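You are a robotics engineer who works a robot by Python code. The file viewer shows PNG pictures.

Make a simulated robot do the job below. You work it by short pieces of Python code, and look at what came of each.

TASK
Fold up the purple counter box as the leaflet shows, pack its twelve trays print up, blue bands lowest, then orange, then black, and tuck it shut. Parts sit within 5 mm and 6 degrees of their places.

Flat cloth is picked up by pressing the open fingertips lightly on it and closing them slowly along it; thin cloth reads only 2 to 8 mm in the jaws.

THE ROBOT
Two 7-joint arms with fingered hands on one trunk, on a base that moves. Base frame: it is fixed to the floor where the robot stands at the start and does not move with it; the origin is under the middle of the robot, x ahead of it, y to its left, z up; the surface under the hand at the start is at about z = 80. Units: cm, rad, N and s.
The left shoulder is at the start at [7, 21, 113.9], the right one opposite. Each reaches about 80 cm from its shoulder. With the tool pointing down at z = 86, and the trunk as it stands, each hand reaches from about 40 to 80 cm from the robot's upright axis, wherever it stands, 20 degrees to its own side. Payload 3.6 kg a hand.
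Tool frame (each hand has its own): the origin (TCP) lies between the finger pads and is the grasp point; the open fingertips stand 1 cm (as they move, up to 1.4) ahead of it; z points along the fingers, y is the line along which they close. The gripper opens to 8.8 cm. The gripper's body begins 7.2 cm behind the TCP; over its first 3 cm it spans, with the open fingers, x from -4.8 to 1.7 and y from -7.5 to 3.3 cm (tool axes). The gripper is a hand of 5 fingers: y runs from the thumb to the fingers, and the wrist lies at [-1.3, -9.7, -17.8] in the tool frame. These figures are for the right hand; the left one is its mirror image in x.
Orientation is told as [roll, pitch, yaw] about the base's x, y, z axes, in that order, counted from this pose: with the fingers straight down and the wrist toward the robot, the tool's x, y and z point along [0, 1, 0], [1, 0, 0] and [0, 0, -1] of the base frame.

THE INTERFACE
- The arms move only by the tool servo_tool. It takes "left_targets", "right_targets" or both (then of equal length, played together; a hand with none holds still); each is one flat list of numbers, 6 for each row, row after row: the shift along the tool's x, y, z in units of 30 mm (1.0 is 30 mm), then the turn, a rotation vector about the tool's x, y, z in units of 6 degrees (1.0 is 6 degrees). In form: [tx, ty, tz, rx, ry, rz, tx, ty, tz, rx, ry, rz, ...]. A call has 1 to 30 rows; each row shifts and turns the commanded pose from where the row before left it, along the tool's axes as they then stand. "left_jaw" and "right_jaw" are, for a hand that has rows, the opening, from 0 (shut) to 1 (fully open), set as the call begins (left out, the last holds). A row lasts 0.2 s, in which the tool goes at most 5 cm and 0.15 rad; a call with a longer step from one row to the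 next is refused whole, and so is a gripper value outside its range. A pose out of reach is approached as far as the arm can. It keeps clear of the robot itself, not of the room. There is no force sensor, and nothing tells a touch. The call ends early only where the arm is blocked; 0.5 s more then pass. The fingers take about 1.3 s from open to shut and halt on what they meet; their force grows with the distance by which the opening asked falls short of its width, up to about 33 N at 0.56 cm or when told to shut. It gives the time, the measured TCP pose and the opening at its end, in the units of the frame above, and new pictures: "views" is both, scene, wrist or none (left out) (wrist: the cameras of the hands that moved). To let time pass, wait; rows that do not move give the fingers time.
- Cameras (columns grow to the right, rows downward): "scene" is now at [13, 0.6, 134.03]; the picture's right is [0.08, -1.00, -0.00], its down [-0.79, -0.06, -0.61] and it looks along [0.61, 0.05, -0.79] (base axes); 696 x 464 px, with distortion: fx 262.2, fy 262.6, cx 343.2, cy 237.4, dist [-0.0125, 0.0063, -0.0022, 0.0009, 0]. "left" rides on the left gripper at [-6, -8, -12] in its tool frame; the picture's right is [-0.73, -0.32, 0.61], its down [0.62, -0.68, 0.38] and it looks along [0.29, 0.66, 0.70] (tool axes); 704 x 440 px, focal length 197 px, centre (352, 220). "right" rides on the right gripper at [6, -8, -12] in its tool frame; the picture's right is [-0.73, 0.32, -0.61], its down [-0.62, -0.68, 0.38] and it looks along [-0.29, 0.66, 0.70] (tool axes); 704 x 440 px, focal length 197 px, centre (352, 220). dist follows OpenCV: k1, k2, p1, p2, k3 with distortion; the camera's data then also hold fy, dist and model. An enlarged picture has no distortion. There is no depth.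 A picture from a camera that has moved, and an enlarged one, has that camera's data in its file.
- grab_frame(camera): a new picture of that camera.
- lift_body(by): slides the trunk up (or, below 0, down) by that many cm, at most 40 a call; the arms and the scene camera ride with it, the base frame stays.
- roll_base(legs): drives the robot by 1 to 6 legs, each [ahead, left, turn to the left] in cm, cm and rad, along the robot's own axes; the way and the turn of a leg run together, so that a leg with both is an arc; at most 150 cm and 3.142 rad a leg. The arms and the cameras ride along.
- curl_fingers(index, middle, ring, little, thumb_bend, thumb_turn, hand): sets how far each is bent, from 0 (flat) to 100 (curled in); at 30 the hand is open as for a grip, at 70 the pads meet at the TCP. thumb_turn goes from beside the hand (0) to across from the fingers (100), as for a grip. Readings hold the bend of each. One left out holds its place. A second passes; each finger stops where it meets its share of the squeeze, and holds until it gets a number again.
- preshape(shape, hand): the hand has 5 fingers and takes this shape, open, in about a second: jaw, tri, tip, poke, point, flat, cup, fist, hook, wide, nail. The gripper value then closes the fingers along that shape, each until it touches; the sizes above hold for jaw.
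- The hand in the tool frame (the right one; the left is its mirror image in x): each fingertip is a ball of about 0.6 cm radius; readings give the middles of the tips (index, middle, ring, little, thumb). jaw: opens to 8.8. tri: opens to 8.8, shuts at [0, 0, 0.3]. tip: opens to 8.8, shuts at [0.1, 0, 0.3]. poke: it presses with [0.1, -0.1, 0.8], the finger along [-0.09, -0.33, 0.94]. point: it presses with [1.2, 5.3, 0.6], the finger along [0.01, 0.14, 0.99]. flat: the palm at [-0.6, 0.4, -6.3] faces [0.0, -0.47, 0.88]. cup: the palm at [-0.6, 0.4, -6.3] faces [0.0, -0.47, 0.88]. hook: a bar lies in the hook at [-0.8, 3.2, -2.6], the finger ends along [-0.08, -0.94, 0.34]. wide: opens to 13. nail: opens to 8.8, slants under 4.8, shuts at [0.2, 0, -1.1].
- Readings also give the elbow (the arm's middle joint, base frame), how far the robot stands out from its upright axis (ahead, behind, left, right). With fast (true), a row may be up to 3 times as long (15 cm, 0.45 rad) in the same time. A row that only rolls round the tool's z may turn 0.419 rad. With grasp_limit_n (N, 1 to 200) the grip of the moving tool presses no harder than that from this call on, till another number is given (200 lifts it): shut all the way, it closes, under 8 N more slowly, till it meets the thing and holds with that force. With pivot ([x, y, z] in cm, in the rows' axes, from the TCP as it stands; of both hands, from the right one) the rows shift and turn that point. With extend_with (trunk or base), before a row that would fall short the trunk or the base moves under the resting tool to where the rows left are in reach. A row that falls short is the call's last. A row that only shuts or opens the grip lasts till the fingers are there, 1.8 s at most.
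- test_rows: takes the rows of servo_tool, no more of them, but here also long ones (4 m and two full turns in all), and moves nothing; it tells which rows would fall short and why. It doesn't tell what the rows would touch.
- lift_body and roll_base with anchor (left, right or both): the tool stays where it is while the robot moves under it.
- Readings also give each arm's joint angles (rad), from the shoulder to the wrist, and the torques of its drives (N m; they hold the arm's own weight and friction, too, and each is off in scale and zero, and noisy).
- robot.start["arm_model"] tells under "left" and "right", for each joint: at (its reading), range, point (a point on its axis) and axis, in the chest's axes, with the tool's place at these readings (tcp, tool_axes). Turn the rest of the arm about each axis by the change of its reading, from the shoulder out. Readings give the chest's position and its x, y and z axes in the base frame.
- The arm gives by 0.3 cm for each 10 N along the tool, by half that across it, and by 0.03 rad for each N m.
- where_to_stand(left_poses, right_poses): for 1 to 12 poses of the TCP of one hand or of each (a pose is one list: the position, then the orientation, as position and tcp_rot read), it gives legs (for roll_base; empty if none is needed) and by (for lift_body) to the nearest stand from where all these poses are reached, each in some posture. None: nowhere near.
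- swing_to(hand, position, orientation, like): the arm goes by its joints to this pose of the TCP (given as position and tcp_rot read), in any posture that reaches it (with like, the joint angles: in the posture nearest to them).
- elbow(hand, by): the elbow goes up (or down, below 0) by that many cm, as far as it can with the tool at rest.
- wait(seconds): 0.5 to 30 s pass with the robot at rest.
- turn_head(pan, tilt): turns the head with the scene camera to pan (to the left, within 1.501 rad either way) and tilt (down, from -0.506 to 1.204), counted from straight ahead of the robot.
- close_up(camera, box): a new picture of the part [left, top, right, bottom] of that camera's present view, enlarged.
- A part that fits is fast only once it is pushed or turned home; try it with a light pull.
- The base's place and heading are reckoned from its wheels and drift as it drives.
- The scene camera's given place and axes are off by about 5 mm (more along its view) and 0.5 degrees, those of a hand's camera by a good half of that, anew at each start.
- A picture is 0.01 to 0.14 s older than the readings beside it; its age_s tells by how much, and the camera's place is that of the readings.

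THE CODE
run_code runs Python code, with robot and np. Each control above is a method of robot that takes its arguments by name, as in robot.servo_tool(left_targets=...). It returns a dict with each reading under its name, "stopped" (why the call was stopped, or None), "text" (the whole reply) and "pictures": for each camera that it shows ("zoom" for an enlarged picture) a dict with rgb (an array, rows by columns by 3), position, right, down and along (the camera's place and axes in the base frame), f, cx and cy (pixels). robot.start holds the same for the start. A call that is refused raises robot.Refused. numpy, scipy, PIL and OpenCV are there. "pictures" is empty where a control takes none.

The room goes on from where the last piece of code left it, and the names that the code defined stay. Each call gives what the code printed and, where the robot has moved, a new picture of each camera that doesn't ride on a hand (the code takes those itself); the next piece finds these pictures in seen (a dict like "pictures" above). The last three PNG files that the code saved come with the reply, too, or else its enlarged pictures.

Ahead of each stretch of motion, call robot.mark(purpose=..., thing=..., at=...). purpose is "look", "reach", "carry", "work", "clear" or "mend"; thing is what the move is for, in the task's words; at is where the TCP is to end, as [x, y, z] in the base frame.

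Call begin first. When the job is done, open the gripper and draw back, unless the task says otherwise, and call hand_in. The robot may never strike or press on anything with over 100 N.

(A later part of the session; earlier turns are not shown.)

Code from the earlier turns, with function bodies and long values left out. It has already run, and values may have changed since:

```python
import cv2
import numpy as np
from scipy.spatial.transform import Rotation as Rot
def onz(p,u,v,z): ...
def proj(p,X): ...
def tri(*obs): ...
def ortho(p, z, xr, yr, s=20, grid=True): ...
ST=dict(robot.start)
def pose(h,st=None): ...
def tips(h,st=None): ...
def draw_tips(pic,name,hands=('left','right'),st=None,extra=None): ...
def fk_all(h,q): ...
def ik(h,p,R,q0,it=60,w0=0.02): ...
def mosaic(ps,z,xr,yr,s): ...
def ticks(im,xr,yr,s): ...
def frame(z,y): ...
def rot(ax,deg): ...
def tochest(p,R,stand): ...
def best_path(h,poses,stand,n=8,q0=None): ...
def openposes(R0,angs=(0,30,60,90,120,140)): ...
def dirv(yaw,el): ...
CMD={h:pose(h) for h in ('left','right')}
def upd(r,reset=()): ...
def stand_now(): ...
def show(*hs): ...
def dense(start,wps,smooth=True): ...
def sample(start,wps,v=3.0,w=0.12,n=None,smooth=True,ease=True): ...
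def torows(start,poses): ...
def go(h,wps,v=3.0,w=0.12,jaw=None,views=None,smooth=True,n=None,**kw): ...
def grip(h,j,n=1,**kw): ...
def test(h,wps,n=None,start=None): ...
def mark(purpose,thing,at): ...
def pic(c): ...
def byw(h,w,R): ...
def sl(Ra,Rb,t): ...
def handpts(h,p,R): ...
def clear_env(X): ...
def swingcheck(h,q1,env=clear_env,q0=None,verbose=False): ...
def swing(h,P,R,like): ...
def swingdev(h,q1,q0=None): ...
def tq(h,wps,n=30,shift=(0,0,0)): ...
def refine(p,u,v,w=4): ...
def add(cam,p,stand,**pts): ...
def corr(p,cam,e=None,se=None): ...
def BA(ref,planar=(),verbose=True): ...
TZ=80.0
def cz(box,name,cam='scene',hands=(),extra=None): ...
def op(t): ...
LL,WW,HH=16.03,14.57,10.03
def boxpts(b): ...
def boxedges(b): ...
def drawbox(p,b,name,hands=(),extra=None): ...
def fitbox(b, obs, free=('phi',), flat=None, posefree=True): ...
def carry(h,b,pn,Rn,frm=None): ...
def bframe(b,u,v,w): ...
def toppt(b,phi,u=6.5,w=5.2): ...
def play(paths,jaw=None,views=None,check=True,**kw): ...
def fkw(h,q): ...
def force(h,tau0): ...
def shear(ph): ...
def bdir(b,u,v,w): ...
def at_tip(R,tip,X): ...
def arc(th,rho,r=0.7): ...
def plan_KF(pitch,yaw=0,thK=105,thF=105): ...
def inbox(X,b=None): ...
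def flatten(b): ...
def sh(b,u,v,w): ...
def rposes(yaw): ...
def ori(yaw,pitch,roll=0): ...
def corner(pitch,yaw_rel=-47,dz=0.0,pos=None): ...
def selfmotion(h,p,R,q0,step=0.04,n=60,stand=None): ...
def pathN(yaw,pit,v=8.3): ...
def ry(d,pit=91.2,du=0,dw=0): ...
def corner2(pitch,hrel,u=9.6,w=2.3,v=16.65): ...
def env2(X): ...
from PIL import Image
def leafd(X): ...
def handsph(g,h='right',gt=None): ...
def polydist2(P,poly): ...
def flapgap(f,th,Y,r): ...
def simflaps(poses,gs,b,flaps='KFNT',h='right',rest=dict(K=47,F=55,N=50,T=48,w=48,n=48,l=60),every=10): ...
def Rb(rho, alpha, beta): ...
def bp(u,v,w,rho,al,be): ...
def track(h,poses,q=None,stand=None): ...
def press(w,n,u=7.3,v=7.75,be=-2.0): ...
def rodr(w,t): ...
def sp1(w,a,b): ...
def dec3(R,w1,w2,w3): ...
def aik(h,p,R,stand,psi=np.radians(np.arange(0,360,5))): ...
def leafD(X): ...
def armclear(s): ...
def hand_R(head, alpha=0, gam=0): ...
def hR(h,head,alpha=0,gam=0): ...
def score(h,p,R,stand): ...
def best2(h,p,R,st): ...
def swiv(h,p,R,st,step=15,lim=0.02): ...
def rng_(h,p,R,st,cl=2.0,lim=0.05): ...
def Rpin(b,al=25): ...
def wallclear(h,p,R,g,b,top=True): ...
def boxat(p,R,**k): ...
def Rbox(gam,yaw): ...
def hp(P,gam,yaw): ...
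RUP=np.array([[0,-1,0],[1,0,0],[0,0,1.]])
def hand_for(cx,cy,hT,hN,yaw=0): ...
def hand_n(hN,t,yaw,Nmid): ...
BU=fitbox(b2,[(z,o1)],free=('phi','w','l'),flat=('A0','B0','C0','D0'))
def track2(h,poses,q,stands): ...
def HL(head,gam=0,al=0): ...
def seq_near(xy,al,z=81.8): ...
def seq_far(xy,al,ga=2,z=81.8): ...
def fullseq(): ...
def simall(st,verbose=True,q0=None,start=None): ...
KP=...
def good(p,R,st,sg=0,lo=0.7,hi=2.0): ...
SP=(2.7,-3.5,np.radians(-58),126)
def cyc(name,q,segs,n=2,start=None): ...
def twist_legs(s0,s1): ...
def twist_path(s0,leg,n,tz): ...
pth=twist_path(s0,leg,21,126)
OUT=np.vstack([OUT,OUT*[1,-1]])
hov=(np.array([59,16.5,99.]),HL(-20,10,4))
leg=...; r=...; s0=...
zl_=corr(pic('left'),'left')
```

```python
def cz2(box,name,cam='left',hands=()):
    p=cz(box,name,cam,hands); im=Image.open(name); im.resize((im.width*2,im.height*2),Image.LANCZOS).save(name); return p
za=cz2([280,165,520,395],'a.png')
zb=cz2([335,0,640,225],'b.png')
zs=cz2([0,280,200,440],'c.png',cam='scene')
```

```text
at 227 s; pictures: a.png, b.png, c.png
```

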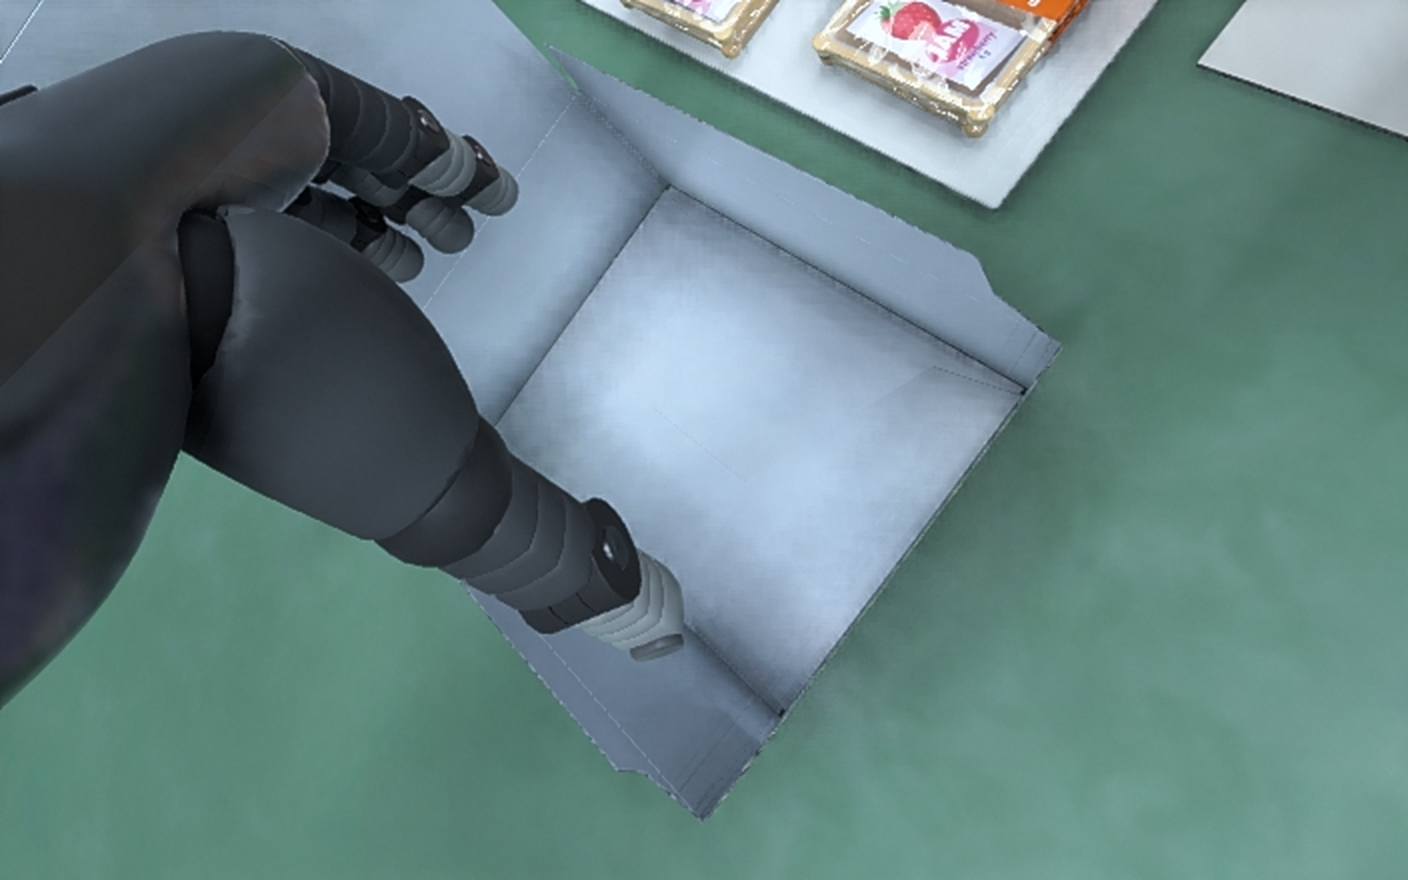

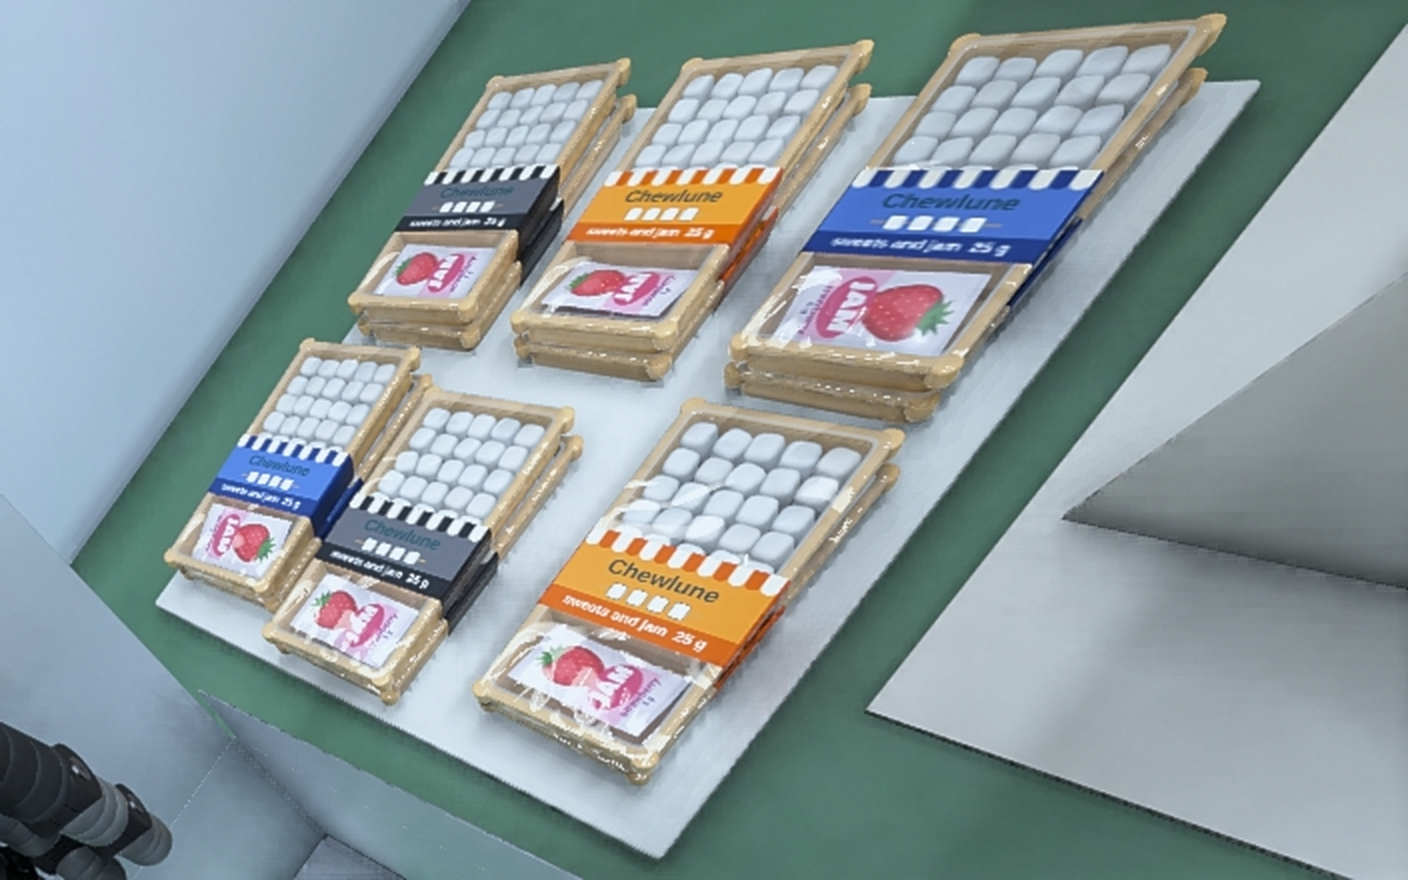

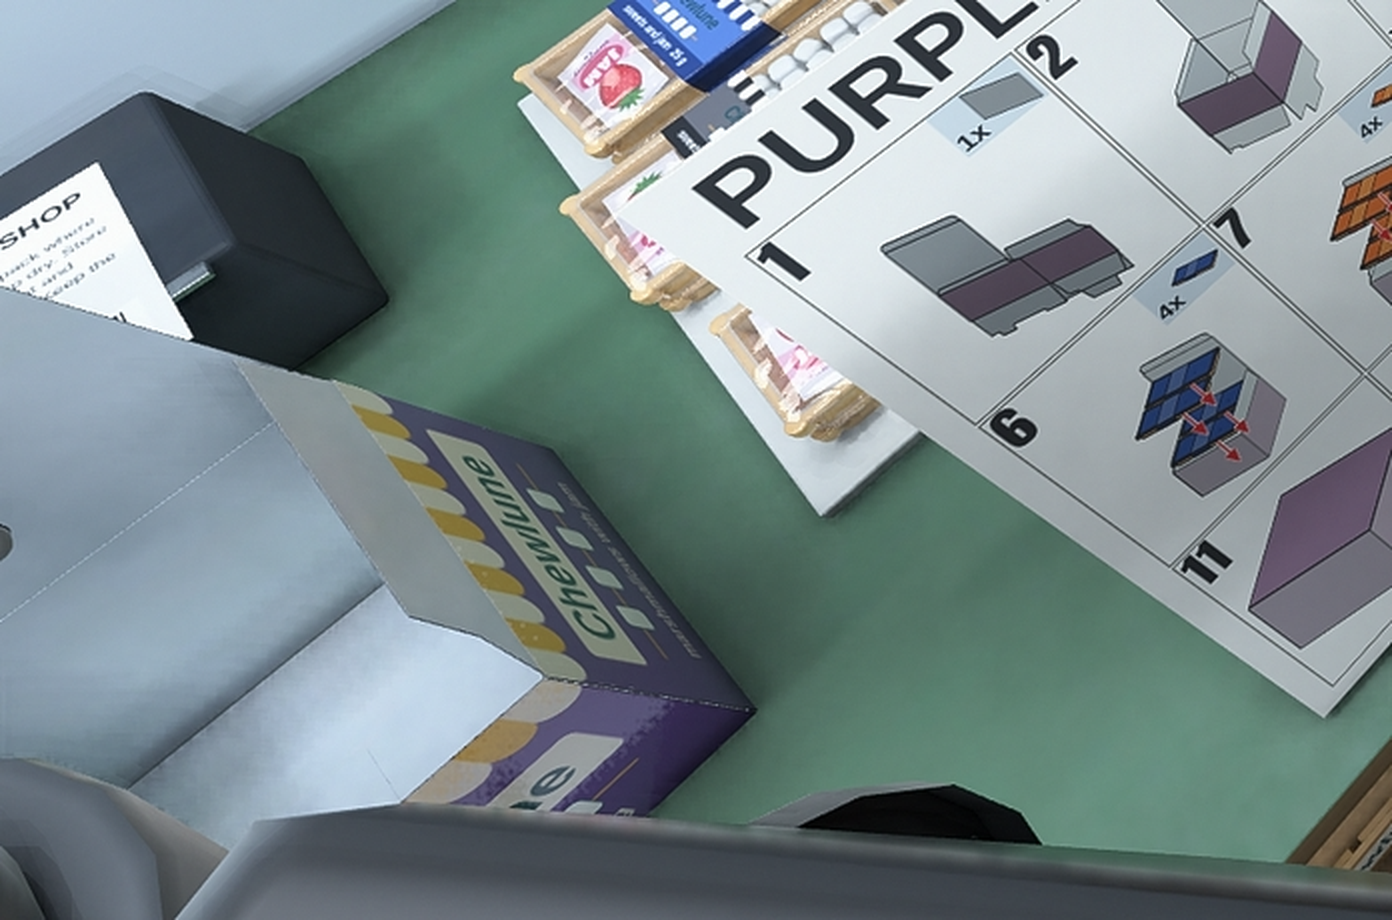

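```python
H2=lambda d:{k:(u/2,v/2) for k,(u,v) in d.items()}
oa=H2(dict(A1=(577,92),A0=(669,185),D0=(1025,392),C0=(781,713),D1=(1061,347),C1=(703,821),w_3=(549,45),w_2=(975,256),w_1=(993,292)))
BU2=fitbox(BU,[(za,oa)],free=('phi','w')); print(Rot.from_matrix(RUP.T@BU2['R']).as_rotvec(degrees=True))
BU2=fitbox(BU,[(za,oa)],free=('phi','w'),flat=('A0','B0','C0','D0')); print(Rot.from_matrix(RUP.T@BU2['R']).as_rotvec(degrees=True))
os_=H2(dict(D1=(544,677),D0=(755,711),A0=(556,451),w_2=(410,617),w_3=(237,362)))
for k in os_: print(k,tri((za,*oa[k]),(zs,*os_[k])))
print('board',tri((zb,657/2,857/2),(zs,823/2,514/2)),'knob',tri((zb,171/2,552/2),(zs,522/2,72/2)),tri((zb,481/2,686/2),(zs,717/2,323/2)))
BC={'blueFL':[(208,491),(311,519),(352,455),(240,434)],'bkML':[(318,559),(441,603),(491,528),(360,492)],'orNL':[(539,601),(723,668),(791,577),(595,529)],'blueNR':[(802,252),(1032,263),(1104,170),(858,171)],'orMR':[(565,240),(730,246),(782,168),(610,172)],'bkFR':[(394,230),(517,229),(559,166),(431,171)]}
for k,c in BC.items():
    X=np.array([onz(zb,u/2,v/2,83.7) for u,v in c]); n_=(X[0]-X[1]+X[3]-X[2])/2; a_=(X[0]-X[3]+X[1]-X[2])/2
    print(k,(X.mean(0)-0.785*a_/np.linalg.norm(a_)).round(2),'w %.2f l %.2f yaw %.1f %.1f'%(np.linalg.norm(n_),np.linalg.norm(a_),np.degrees(np.arctan2(n_[1],n_[0])),np.degrees(np.arctan2(-a_[0],a_[1]))))
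im=ortho(zb,83.7,(54,88),(-32,7),s=30,grid=True); Image.fromarray(im).save('a.png')
print('leaflet corner',onz(zs,618/2,210/2,106.64),onz(zs,1326/2,716/2,80.54))
```

```text
fit {'phi': 91.8, 'w': -2.1} A0 [68.53  8.52 80.28] e1 [0.03 1.   0.01] ez [-0.01 -0.    1.  ] res [('A1', 0.9), ('A0', 0.9), ('D0', 1.4), ('C0', 2.7), ('D1', 1.7), ('C1', 0.7), ('w_3', 0.7), ('w_2', 2.8), ('w_1', 1.1)]
[-0.5  -0.3  -1.99]
fit {'phi': 91.5, 'w': -3.0} A0 [68.52  8.46 80.07] e1 [ 0.03  1.   -0.  ] ez [-0.  0.  1.] res [('A1', 1.9), ('A0', 0.3), ('D0', 1.5), ('C0', 2.7), ('D1', 3.5), ('C1', 1.9), ('w_3', 0.4), ('w_2', 0.7), ('w_1', 2.5)]
[-0.1  0.  -1.9]
D1 (array([52.29,  8.68, 90.57]), [0.09, 0.09])
D0 (array([52.47,  8.78, 80.44]), [0.09, 0.09])
A0 (array([68.23,  8.59, 80.52]), [0.11, 0.11])
w_2 (array([54.32,  8.61, 94.54]), [0.16, 0.16])
w_3 (array([66.95,  8.49, 94.86]), [0.05, 0.05])
board (array([56.42,  3.54, 81.14]), [0.12, 0.12]) knob (array([82.21,  0.41, 85.  ]), [0.04, 0.04]) (array([64.21,  1.28, 84.66]), [0.07, 0.07])
blueFL [80.49 -6.59 83.7 ] w 7.26 l 3.61 yaw 0.2 3.5
bkML [71.7 -4.7 83.7] w 6.86 l 3.73 yaw -2.2 1.0
orNL [61.05 -5.49 83.7 ] w 6.88 l 3.59 yaw -2.8 -3.4
blueNR [ 60.19 -21.74  83.7 ] w 6.92 l 3.61 yaw -3.0 -2.1
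orMR [ 69.86 -22.33  83.7 ] w 7.01 l 3.65 yaw -2.1 0.1
bkFR [ 79.57 -23.05  83.7 ] w 7.00 l 3.57 yaw -0.6 0.9
leaflet corner [ 49.7   -3.89 106.64] [34.65 -3.   80.54]
at 227 s; pictures: a.png
```

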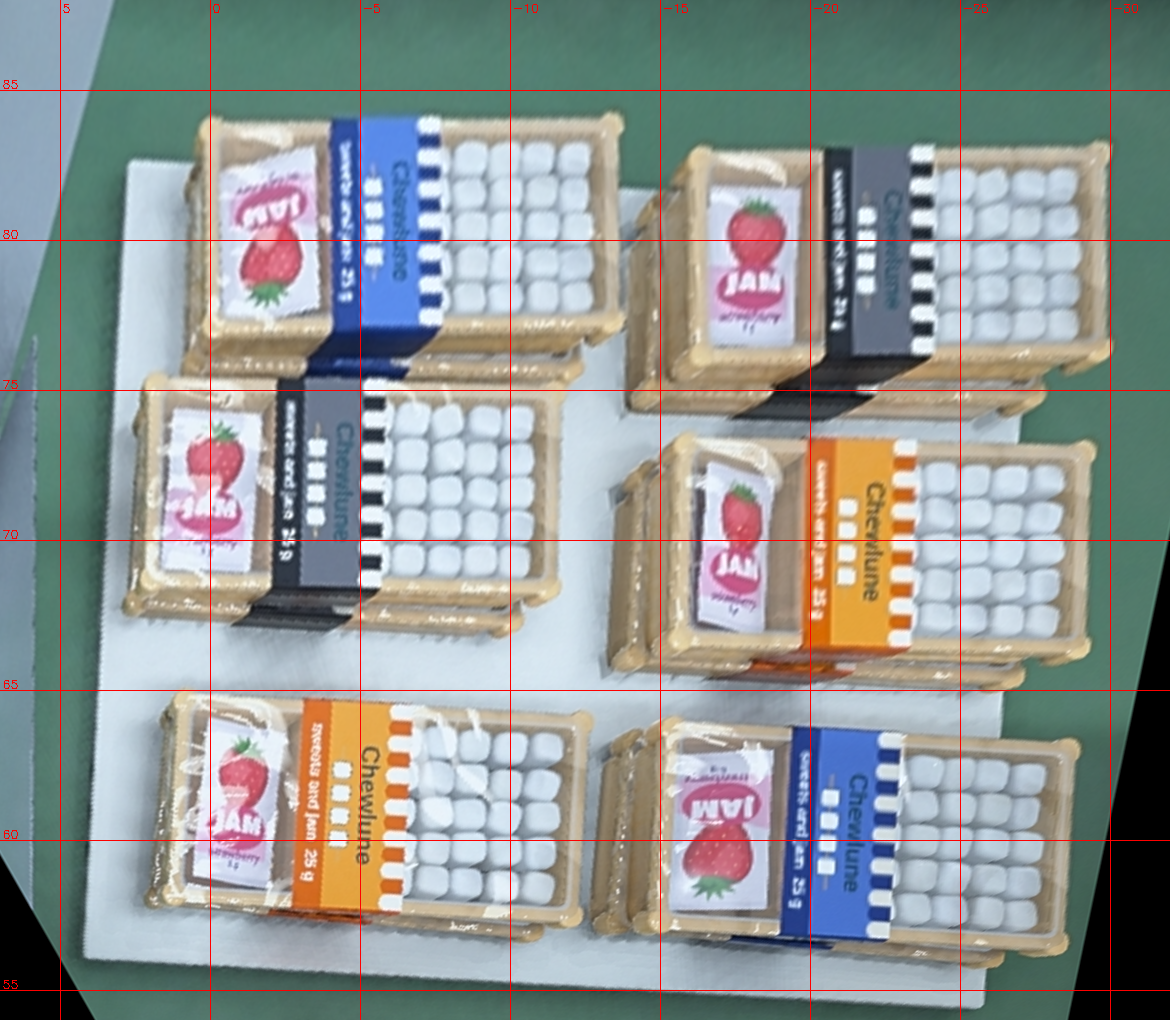

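```python
def upright(b):
    yaw=np.degrees(np.arctan2(-b['R'][0,0],b['R'][1,0])); return dict(b,R=rot([0,0,1],yaw)@RUP,p=np.r_[b['p'][:2],TZ+0.05],N=90,T=90,K=90,F=90)
BX=upright(BU2); BX['l']=1
LB=np.array([34.8,0,80.6]); LT=np.array([49.7,0,106.6])
def leafD(X):
    X=np.asarray(X,float); e=LT-LB; n=np.linalg.norm(e); e=e/n; s=np.clip((X-LB)@e,0,n); q=LB+s[...,None]*e; q[...,1]=np.clip(X[...,1],-47,-3.6); return np.linalg.norm(X-q,axis=-1)
def handsphL(g):
    Sp,Nm=handsph(g,'left'); i=Nm.index('cam'); Sp[i]=[-6.4,-8.9,-12.9,2.0]; return Sp,Nm
TRP=np.array([[a,n,z] for a in np.linspace(-7,7,8) for n in (-3.5,0,3.5) for z in (0,-1.6)])
def boxclear(X,r,b=None):
    b=b or BX; Y=inbox(X,b); out={}
    for nm,lo,hi in (('T',[0,0,0],[0,LL,HH]),('N',[WW,0,0],[WW,LL,HH]),('Fw',[0,LL,0],[WW,LL,HH]),('Kw',[0,0,0],[WW,0,HH])):
        Y2=Y.copy(); Y2[:,0]-=Y2[:,1]/np.tan(np.radians(b['phi']))
        d=np.linalg.norm(np.maximum(np.maximum(np.array(lo)-Y2,Y2-np.array(hi)),0),axis=1)-r; out[nm]=(d.min(),d.argmin())
    for f in 'wnl':
        g,i,_=flapgap(f,b[f],Y2,r); out[f]=(g,i)
    return out
def check(ps,g=4.4,tray=None,verbose=False):
    Sp,Nm=handsphL(g); o=track2('left',ps,ST['left_joint angles'],stand_now()); res={}
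    for j,(p,R) in enumerate(ps):
        X=p+Sp[:,:3]@R.T; r=Sp[:,3]; N_=list(Nm)
        if tray is not None: X=np.vstack([X,p+(tray[0]+TRP@tray[1].T)@R.T]); r=np.r_[r,np.zeros(len(TRP))]; N_+=['tray']*len(TRP)
        c=boxclear(X,r); d=leafD(X)-r; c['leaf']=(d.min(),d.argmin())
        for k,(v,i) in c.items():
            if k not in res or v<res[k][0]: res[k]=(round(float(v),1),N_[i],j)
    print('rows',len(ps),{k:v for k,v in res.items() if v[0]<3.5},'arm: m %.2f clr %.1f err %.1f'%(min(x['m'] for x in o),min(x['c'] for x in o),max(x['err'] for x in o)),o[-1]['q'].round(2),o[-1]['E'].round(0))
TR={'blueFL':[80.5,-6.6,83.7,0.2],'bkML':[71.7,-4.7,83.7,-1.2],'orNL':[61.05,-5.5,83.7,-3],'blueNR':[60.2,-21.75,83.7,-3],'orMR':[69.85,-22.3,83.7,-1.2],'bkFR':[79.6,-23,83.7,0]}
ZH=zb
W=[(np.array([61.5,4,98.7]),HL(-5,11,6)),(np.array([70,-4.5,96]),HL(0,6,6)),(np.array([80.6,-6.8,89.5]),HL(0,0,6))]
ps=sample(CMD['left'],W,v=3.2,w=0.12); check(ps)
mark('reach','blue tray',W[-1][0])
r=play({'left':ps}); show('left'); print(ST['left_elbow'])
z5=cz2([300,100,590,420],'a.png',hands=('left',))
```

```text
rows 13 {'w': (3.1, 'mid', 2), 'l': (0.3, 'lit+', 3)} arm: m 0.11 clr 9.0 err 0.0 [ 1.27  1.47 -1.89  1.31  0.92 -0.59  1.47] [ 53.  13. 123.]
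left p [80.69 -6.97 89.67] z [ 0.   -0.1  -0.99] y [ 1. -0.  0.] err [ 0.09 -0.17  0.17] 0.1deg gap 7.9 q [ 1.27  1.47 -1.89  1.32  0.92 -0.59  1.48]
[52.92, 12.3, 123.76]
at 231 s; pictures: scene, a.png
```

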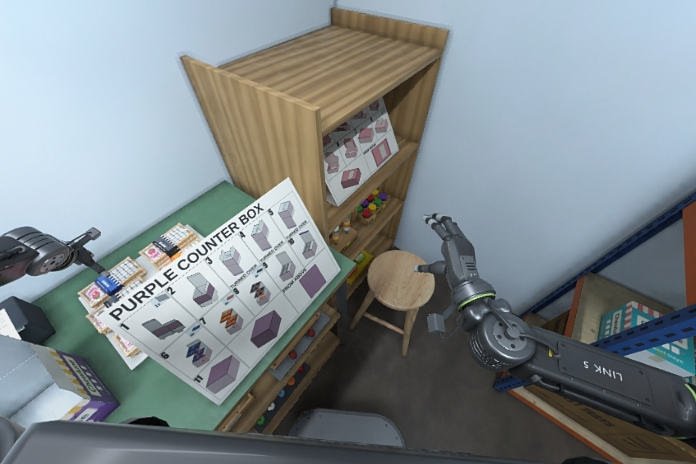

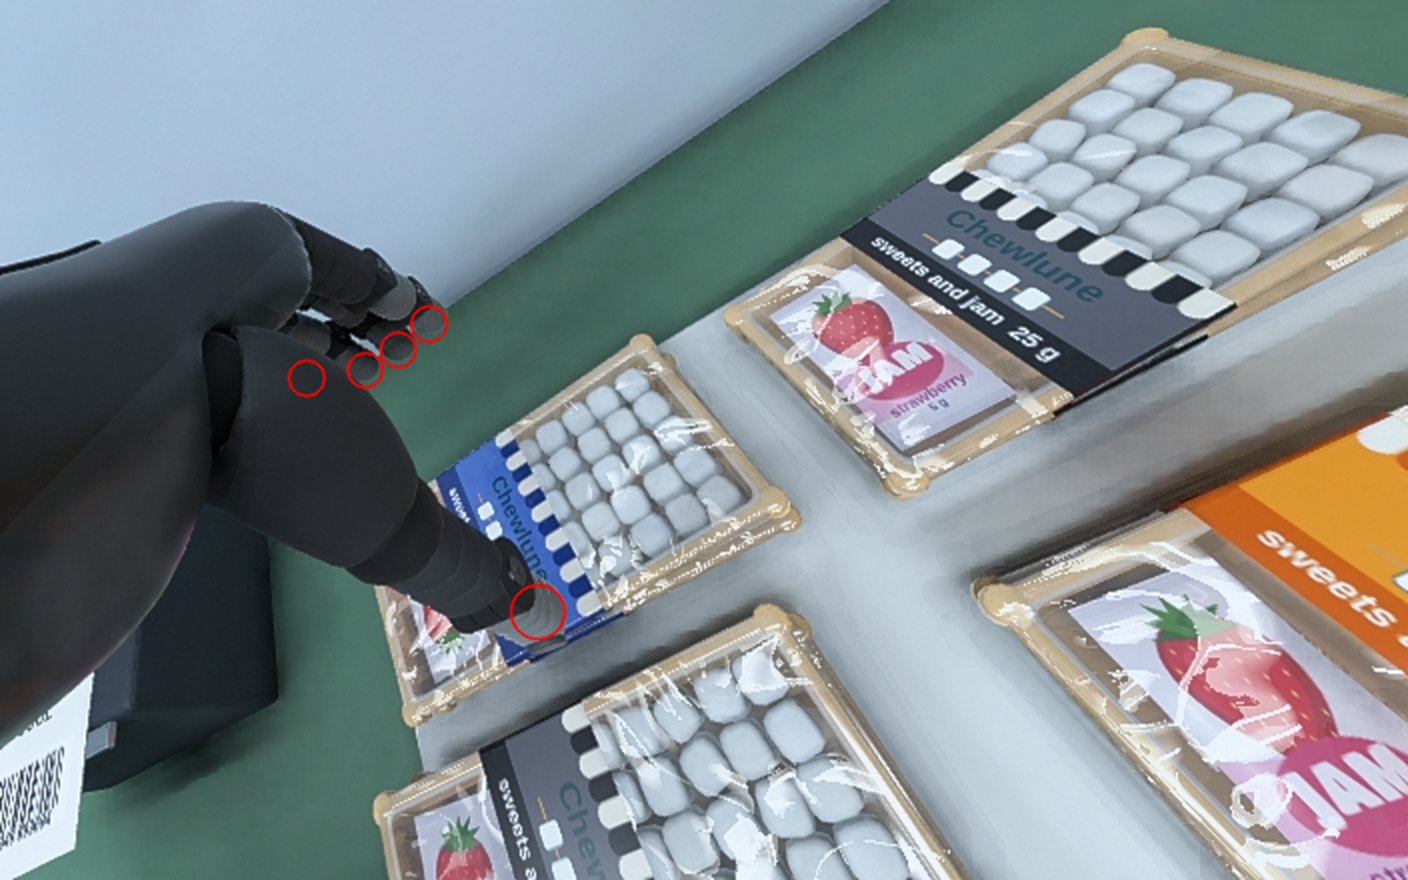

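```python
N5={'bkFR':[(840,237),(1090,395),(1238,306),(940,165)],'blueFL':[None,None,(607,610),(503,430)],'bkML':[(479,748),None,None,(583,698)]}
for k,c in N5.items():
    for a_,b_ in zip(c,BC[k]):
        if a_: print(k,tri((z5,a_[0]/2,a_[1]/2),(ZH,b_[0]/2,b_[1]/2)))
def trayframe(t):
    R=rot([0,0,1],t[3])@np.array([[0,-1,0],[1,0,0],[0,0,1.]]); return np.array(t[:3],float),R   # axes: a (jam end), toward the robot, up
def rect(p,C,R,ar=(-8.5,8.5),nr=(-5,5),s=40):
    aa=np.arange(ar[1],ar[0],-1/s); nn=np.arange(nr[0],nr[1],1/s); A_,N_=np.meshgrid(aa,nn)
    uv=proj(p,C+A_.reshape(-1,1)*R[:,0]+N_.reshape(-1,1)*R[:,1]).astype(np.float32)
    return cv2.remap(np.asarray(p['rgb']).astype(np.uint8),uv[:,0].reshape(A_.shape),uv[:,1].reshape(A_.shape),cv2.INTER_CUBIC)
def guides(im,s=40,ar=(-8.5,8.5),nr=(-5,5)):
    im=np.ascontiguousarray(im); f=lambda a,n:(int(round((ar[1]-a)*s*8)),int(round((n-nr[0])*s*8)))
    for (a0,a1,n0) in ((-1.05,2.62,3.43),(-7,7,3.57)):
        pts=np.array([f(a0,-n0),f(a1,-n0),f(a1,n0),f(a0,n0)],np.int32); cv2.polylines(im,[pts],True,(255,0,0),1,cv2.LINE_AA,3)
    return im
z6=cz([480,60,704,300],'b.png','left')
rows=[]
for zt_ in (83.7,84.0):
    t=list(TR['bkFR']); t[2]=zt_; t2=list(TR['blueFL']); t2[2]=zt_
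    rows.append(np.hstack([guides(rect(ZH,*trayframe(t))),guides(rect(z5,*trayframe(t)))])); 
rows.append(np.hstack([guides(rect(ZH,*trayframe(TR['blueFL']))),guides(rect(z5,*trayframe(TR['blueFL'])))]))
Image.fromarray(np.vstack(rows)).save('b.png')
```

```text
bkFR (array([ 82.01, -19.31,  84.68]), [0.07, 0.07])
bkFR (array([ 75.46, -19.69,  84.4 ]), [0.03, 0.03])
bkFR (array([ 75.56, -23.1 ,  84.32]), [0.07, 0.07])
bkFR (array([ 82.04, -22.59,  84.82]), [0.16, 0.16])
blueFL (array([76.39, -7.2 , 84.3 ]), [0.05, 0.05])
blueFL (array([83.09, -6.85, 84.72]), [0.02, 0.02])
bkML (array([74.81, -1.86, 84.23]), [0.17, 0.17])
bkML (array([74.77, -5.46, 84.32]), [0.09, 0.09])
at 231 s; pictures: b.png
```

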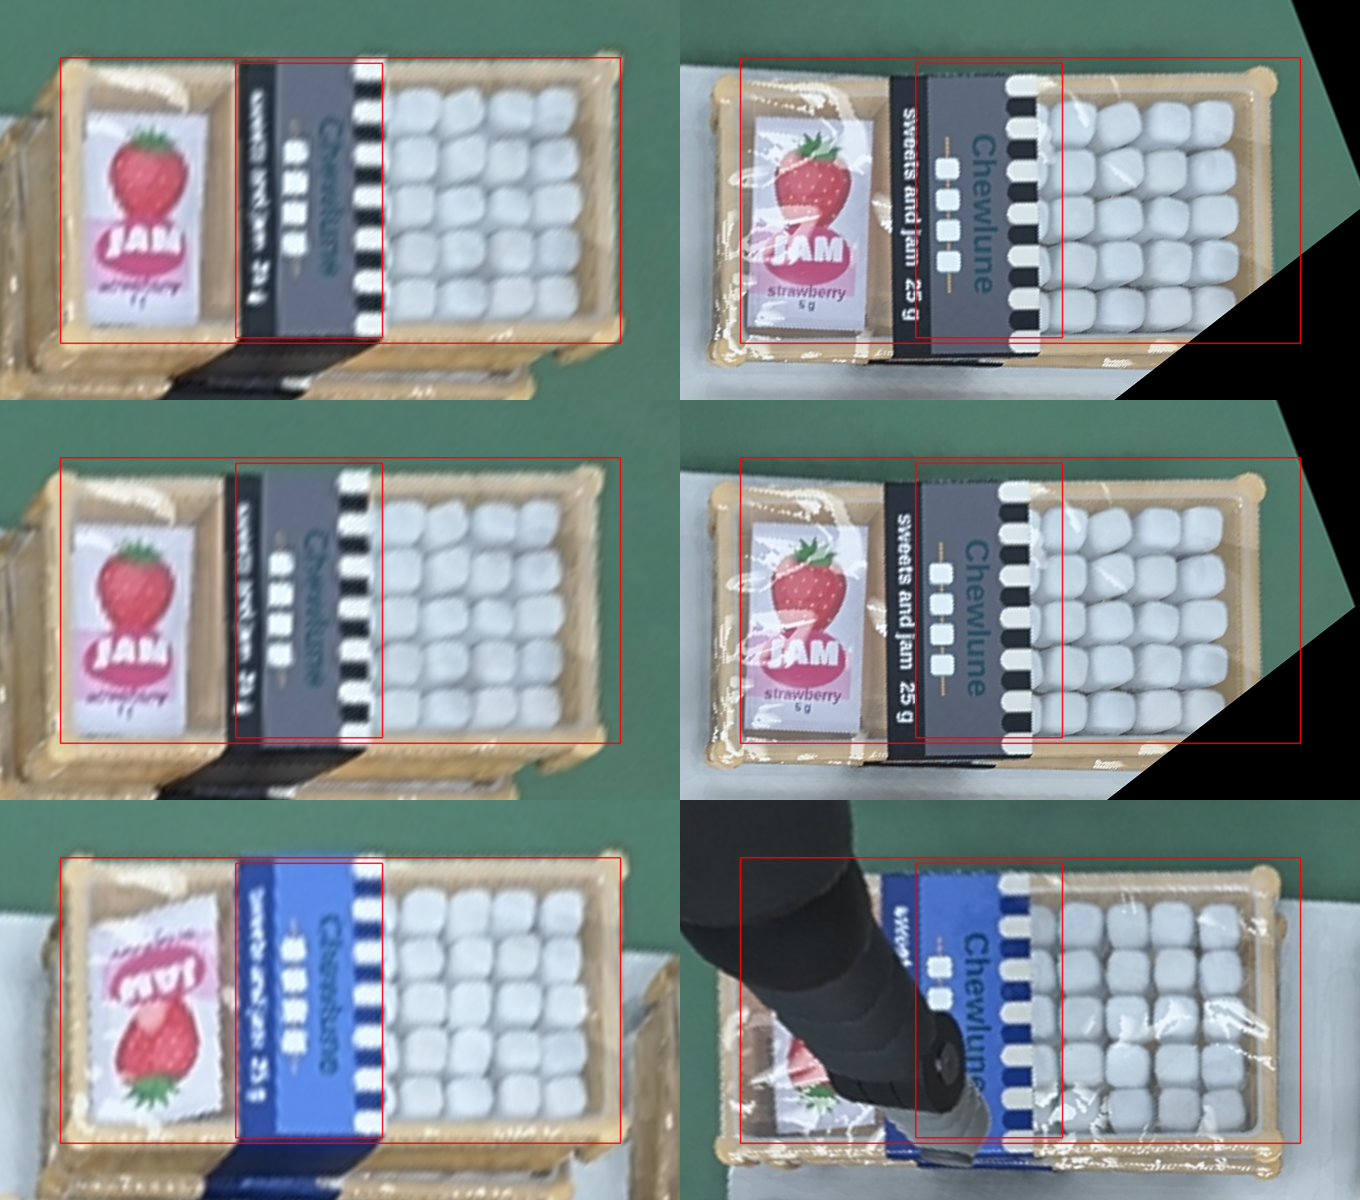

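```python
BS=40; BA0,BA1,BW=-1.05,2.62,3.43
def rectp(p,C,R,ar,nr,s): return rect(p,C,R,ar,nr,s)
def handmask(p,h='left',grow=0.25,st=None):
    st=st or ST; P,R=pose(h,st); ft=np.array(st[h+'_fingertips']); Sp,Nm=handsph(abs(ft[0,1]),h,abs(ft[4,1])); m=np.ones(np.asarray(p['rgb']).shape[:2],np.uint8)
    for s_,nm in zip(Sp,Nm):
        if nm in('cam','wrist','cuff'): continue
        X=P+R@s_[:3]; d=(X-p['position'])@p['along']
        if d>1: u,v=proj(p,X)[0]; cv2.circle(m,(int(u),int(v)),int((s_[3]+grow)*p['f']/d*1.1),0,-1)
    return m
def band_from_corners(p,c,z):
    X=np.array([onz(p,u,v,z) for u,v in c]); n_=(X[0]-X[1]+X[3]-X[2])/2; yaw=np.degrees(np.arctan2(n_[1],n_[0])); t=[0,0,z,yaw]; R=trayframe(t)[1]
    t[:2]=(X.mean(0)-0.785*R[:,0])[:2]; return t,X
def tmpl(p,c):
    w,h_=int(round((BA1-BA0)*BS)),int(round(2*BW*BS)); M=cv2.getPerspectiveTransform(np.float32([[-.5,-.5],[-.5,h_-.5],[w-.5,h_-.5],[w-.5,-.5]]),np.float32(c))
    return cv2.warpPerspective(np.asarray(p['rgb']).astype(np.uint8),M,(w,h_),flags=cv2.INTER_CUBIC|cv2.WARP_INVERSE_MAP)
zc=cz([415,155,510,250],'a.png','left'); im=Image.open('a.png'); im.resize((im.width*2,im.height*2),Image.LANCZOS).save('a.png')
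TM={'black':tmpl(z5,[(u/2,v/2) for u,v in N5['bkFR']]),'blue':tmpl(ZH,[(u/2,v/2) for u,v in BC['blueNR']]),'orange':tmpl(ZH,[(u/2,v/2) for u,v in BC['orNL']])}
# bring blue and orange into register with black by their white print
def white(im): return cv2.GaussianBlur(np.clip(im.min(2).astype(np.float32)-125,0,70),(0,0),2.0)
for k in ('blue','orange'):
    cc,M=cv2.findTransformECC(white(TM['black']),white(TM[k]),np.eye(2,3,dtype=np.float32),cv2.MOTION_AFFINE,(3,200,1e-6)); print(k,cc,M.round(3))
    TM[k]=cv2.warpAffine(TM[k],M,TM[k].shape[1::-1],flags=cv2.INTER_CUBIC|cv2.WARP_INVERSE_MAP,borderMode=cv2.BORDER_REPLICATE)
Image.fromarray(np.hstack(list(TM.values()))).resize((882,548)).save('b.png')
print(band_from_corners(z5,[(u/2,v/2) for u,v in N5['bkFR']],83.85))
```

```text
blue 0.9834168558840521 [[ 0.95  0.02  3.28]
 [-0.01  1.    3.79]]
orange 0.9583626026676075 [[ 0.96  0.01  0.58]
 [-0.05  1.02  7.34]]
([np.float64(79.12845811210704), np.float64(-22.293961524095504), 83.85, np.float64(2.2932494730332196)], array([[ 82.52, -19.64,  83.85],
       [ 75.52, -19.96,  83.85],
       [ 75.67, -23.34,  83.85],
       [ 82.68, -23.1 ,  83.85]]))
at 231 s; pictures: a.png, b.png
```

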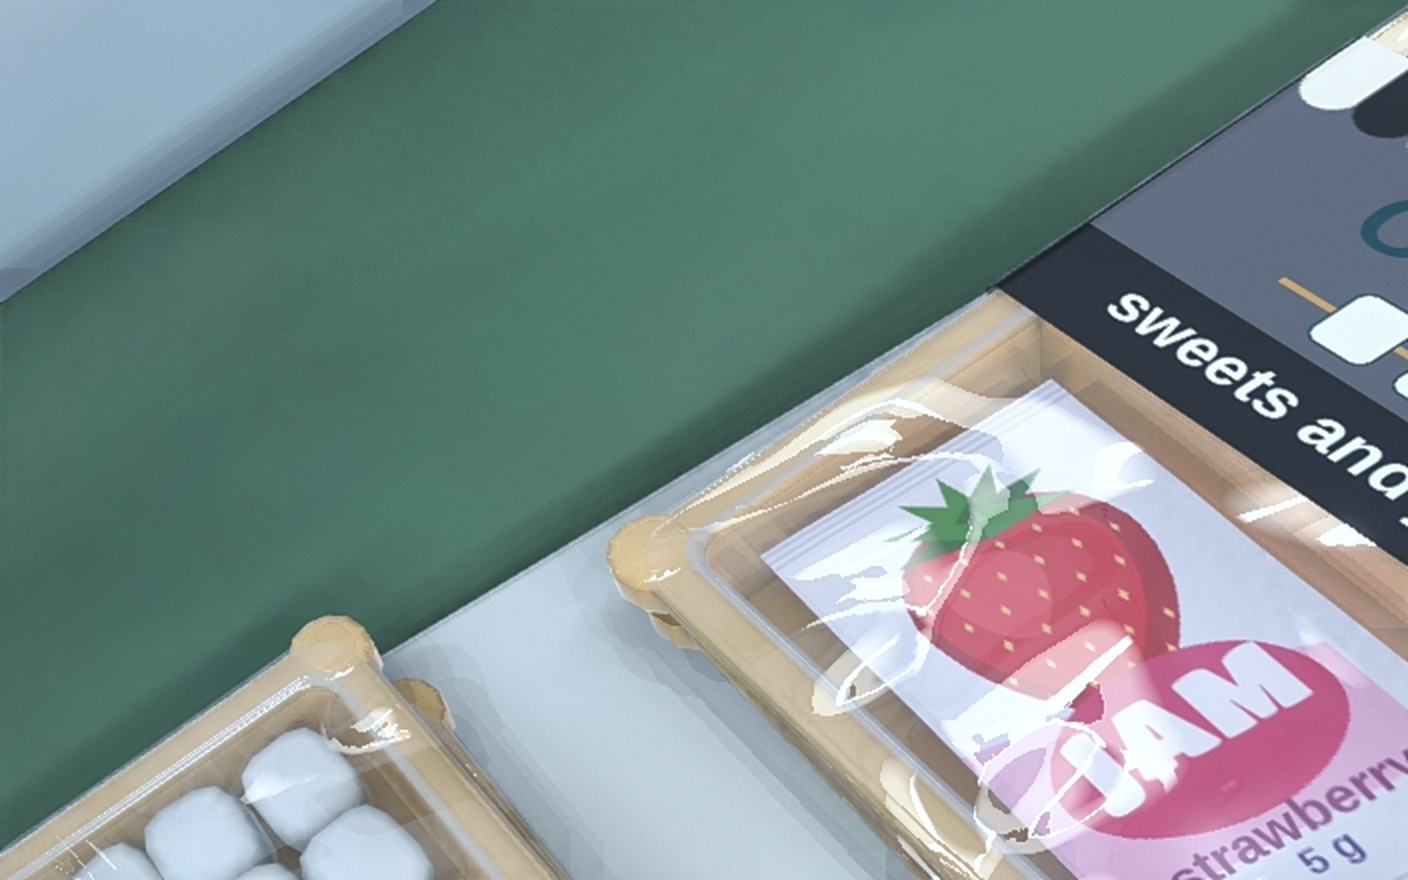

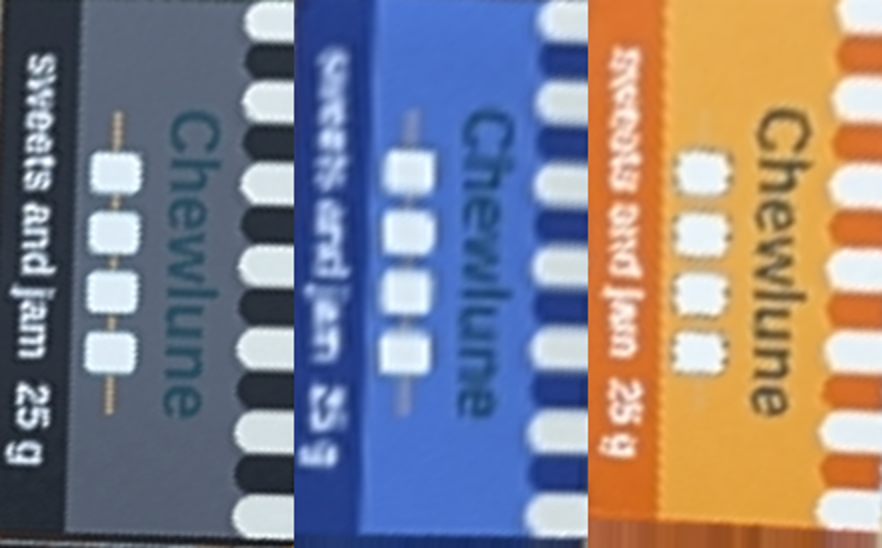

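```python
z7=cz([440,70,690,275],'a.png','left')
tb=[79.15,-22.25,83.85,0.5]
im=rect(z7,*trayframe(tb),s=80); im=np.ascontiguousarray(im)
for a in range(-8,9): x=int(round((8.5-a)*80)); cv2.line(im,(x,0),(x,25),(255,0,0),1); cv2.line(im,(x,775),(x,800),(255,0,0),1); cv2.putText(im,str(a),(x+3,20),0,0.5,(255,0,0),1)
for n in range(-4,5): y=int(round((n+5)*80)); cv2.line(im,(0,y),(25,y),(255,0,0),1); cv2.line(im,(1335,y),(1360,y),(255,0,0),1)
Image.fromarray(im).save('a.png')
g=im.astype(float)
def edge(prof,sign):
    d=np.gradient(cv2.GaussianBlur(prof[:,None],(0,0),1.5)[:,0])*sign; i=d[3:-3].argmax()+3; return i+0.5*(d[i-1]-d[i+1])/(d[i-1]-2*d[i]+d[i+1])
print('jam edge',[round(edge(g[y-10:y+10,430:510,0].mean(0),-1)+430,1) for y in (160,250,350,450,550,640)])
print('dark/grey',[round(edge(g[y-10:y+10,525:570,2].mean(0),1)+525,1) for y in (160,250,350,450,550,640)])
```

```text
jam edge [np.float64(474.0), np.float64(474.5), np.float64(475.1), np.float64(475.4), np.float64(476.0), np.float64(476.7)]
dark/grey [np.float64(550.5), np.float64(551.1), np.float64(565.4), np.float64(551.9), np.float64(552.5), np.float64(553.0)]
at 231 s; pictures: a.png
```

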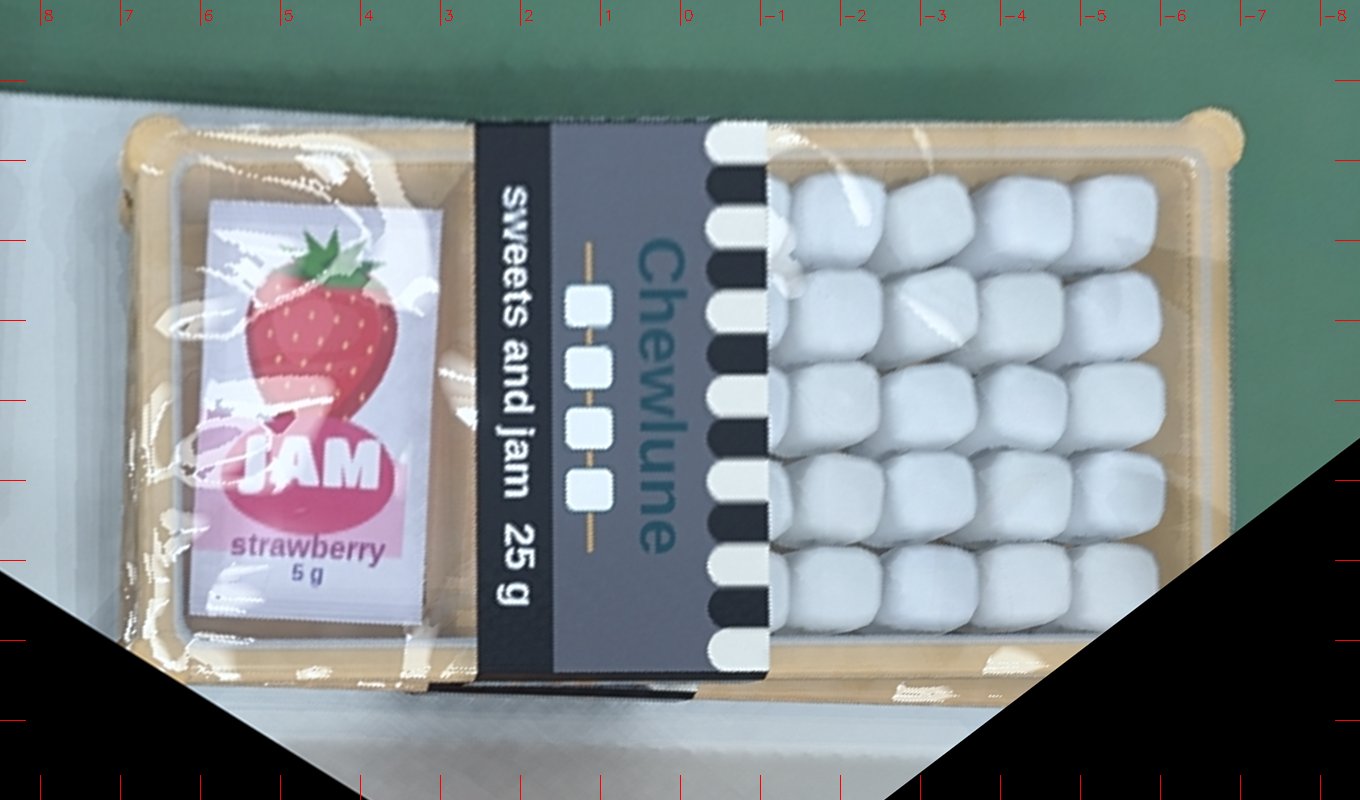

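```python
BA0,BA1=-1.07,2.59
tb=[79.18,-22.28,83.85,0.82]
AR=(BA0+0.07,BA1-0.04); NR=(-3.36,3.36)
TM={'black':rect(z7,*trayframe(tb),AR,NR,BS)}
TA,TN=np.meshgrid(np.arange(AR[1],AR[0],-1/BS),np.arange(NR[0],NR[1],1/BS))
def tsample(p,img,C,R):
    uv=proj(p,C+TA.reshape(-1,1)*R[:,0]+TN.reshape(-1,1)*R[:,1]).astype(np.float32)
    return cv2.remap(img,uv[:,0].reshape(TA.shape),uv[:,1].reshape(TA.shape),cv2.INTER_LINEAR,borderValue=0)
def fit_tray(p,C,R,col,free=(0,1,5),mask=None,search=1.0,T=None,fn=None,prior=None):
    """free: indices of (a,n,up, roll about a, pitch about n, yaw)"""
    fn=fn or (lambda im:im.astype(np.float32)); img=fn(np.asarray(p['rgb'])); T=fn(TM[col]) if T is None else T
    if img.ndim==2: img=img[...,None]; T=T[...,None]
    mk=(handmask(p) if mask is None else mask).astype(np.float32)
    def pz(x):
        d=np.zeros(6); d[list(free)]=x; return C+R@d[:3],R@Rot.from_rotvec(np.radians(d[3:])).as_matrix()
    def res(x,sg,w):
        I=tsample(p,img,*pz(x)).reshape(T.shape); out=[]
        wb=cv2.GaussianBlur(w,(0,0),sg)+1e-3
        I=cv2.GaussianBlur(I*w[...,None],(0,0),sg).reshape(T.shape)/wb[...,None]; Tb=cv2.GaussianBlur(T*w[...,None],(0,0),sg).reshape(T.shape)/wb[...,None]
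        k=w[::2,::2]>0.5; I=I[::2,::2][k]; Tb=Tb[::2,::2][k]; I=I-I.mean(0); Tb=Tb-Tb.mean(0)
        return (I/(np.sqrt((I**2).sum())+1e-6)-Tb/np.sqrt((Tb**2).sum())).ravel()
    x=np.zeros(len(free)); best=9
    if search:
        for da in np.arange(-search,search+.01,0.25):
            for dn in np.arange(-search,search+.01,0.25):
                y=np.zeros(len(free)); y[:2]=da,dn; w=(tsample(p,mk,*pz(y))>0.99).astype(np.float32)
                if w.mean()<0.15: continue
                e=(res(y,5,w)**2).sum()
                if e<best: best,x=e,y
    for sg in (5,2.5,1.5):
        w=(tsample(p,mk,*pz(x))>0.99).astype(np.float32); sc=np.array([1,1,1,8,8,8.])[list(free)]
        for it in range(6):
            r0=res(x,sg,w); J=np.stack([(res(x+0.02*sc*e,sg,w)-res(x-0.02*sc*e,sg,w))/(0.04) for e in np.eye(len(free))],1); dx=-np.linalg.solve(J.T@J+1e-3*np.eye(len(free)),J.T@r0); x=x+np.clip(dx,-0.25,0.25)*sc
            if np.abs(dx).max()<0.002: break
    ncc=1-(res(x,1.5,w)**2).sum()/2
    return (*pz(x),ncc,w.mean(),x)
def tstate(C,R): return [round(float(v),2) for v in (*C,np.degrees(np.arctan2(-R[0,0],R[1,0])))]
wf=lambda im:np.clip(im.min(2).astype(np.float32)-125,0,70)
for col,k in (('blue','blueNR'),('orange','orNL')):
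    t=list(TR[k]); t[2]=83.85; C,R,ncc,fr,x=fit_tray(ZH,*trayframe(t),'black',free=(0,1,2,3,4,5),mask=np.ones((440,704),np.uint8),fn=wf); print(col,tstate(C,R),ncc,x)
    TM[col]=rect(ZH,C,R,AR,NR,BS)
z5b=cz([360,230,480,360],'a.png','left')
t=list(TR['blueFL']); t[2]=83.85
for fr_ in ((0,1,5),(0,1,2,5)):
    C,R,ncc,fr,x=fit_tray(z5b,*trayframe(t),'blue',free=fr_); print(tstate(C,R),ncc,fr)
C,R,ncc,fr,x=fit_tray(z5b,*trayframe(t),'blue'); TR['blueFL']=tstate(C,R)
t=list(TR['bkML']); t[2]=83.85; C2,R2_,ncc,fr,x=fit_tray(z5,*trayframe(t),'black'); print('bkML',tstate(C2,R2_),ncc,fr); TR['bkML']=tstate(C2,R2_); TR['bkFR']=tb
Image.fromarray(np.vstack([np.pad(np.hstack(list(TM.values())),((0,0),(0,680-3*TM['black'].shape[1]),(0,0))),guides(rect(z5,C,R))])).save('a.png')
```

```text
blue [60.22, -21.86, 83.63, -3.36] 0.97542614 [-0.11 -0.03 -0.22 -0.14  0.25 -0.36]
orange [61.12, -5.49, 83.71, -3.28] 0.986033 [ 0.01 -0.07 -0.14 -0.11  0.07 -0.28]
[80.08, -5.87, 83.85, 1.09] 0.85087466 0.64102834
[80.02, -5.93, 84.01, 1.04] 0.8580186 0.64071417
bkML [71.4, -3.98, 83.85, -1.02] 0.9677796 0.47400388
at 231 s; pictures: a.png
```

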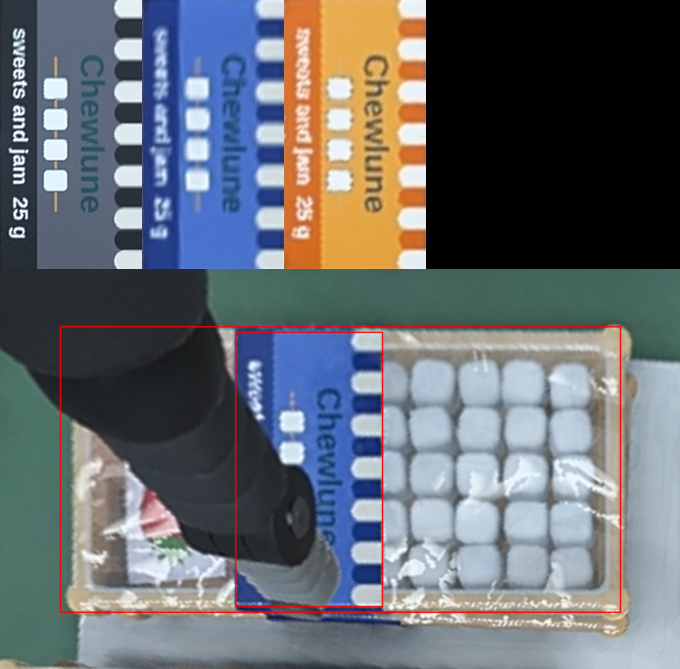

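```python
def errnow(h='left'):
    p,R=pose(h); return p-CMD[h][0], R@CMD[h][1].T
def move_to(wps,comp=True,**kw):
    e,E=errnow() if comp else (np.zeros(3),np.eye(3))
    return go('left',[(np.array(p)-e,E.T@R) for p,R in wps],**kw)
TR['blueFL']=[80.05,-5.92,83.9,1.1]
Rg=HL(1.1,0,6); Pg=np.array([80.3,-6.2,83.68])
mark('reach','blue tray',Pg)
move_to([(Pg+[0,0,2.0],Rg),(Pg,Rg)],v=1.7); show('left'); print(tips('left'))
z=cz2([300,150,560,400],'a.png',hands=('left',))
```

```text
left p [80.3  -6.18 83.5 ] z [-0.   -0.1  -0.99] y [ 1.    0.01 -0.  ] err [ 0.09 -0.15 -0.01] 0.3deg gap 7.9 q [ 1.11  1.36 -1.92  1.18  0.82 -0.46  1.69]
[[84.78 -6.65 83.27]
 [84.82 -5.22 83.12]
 [84.83 -3.86 83.26]
 [84.89 -2.42 84.56]
 [75.7  -6.31 83.18]]
at 233 s; pictures: scene, a.png
```

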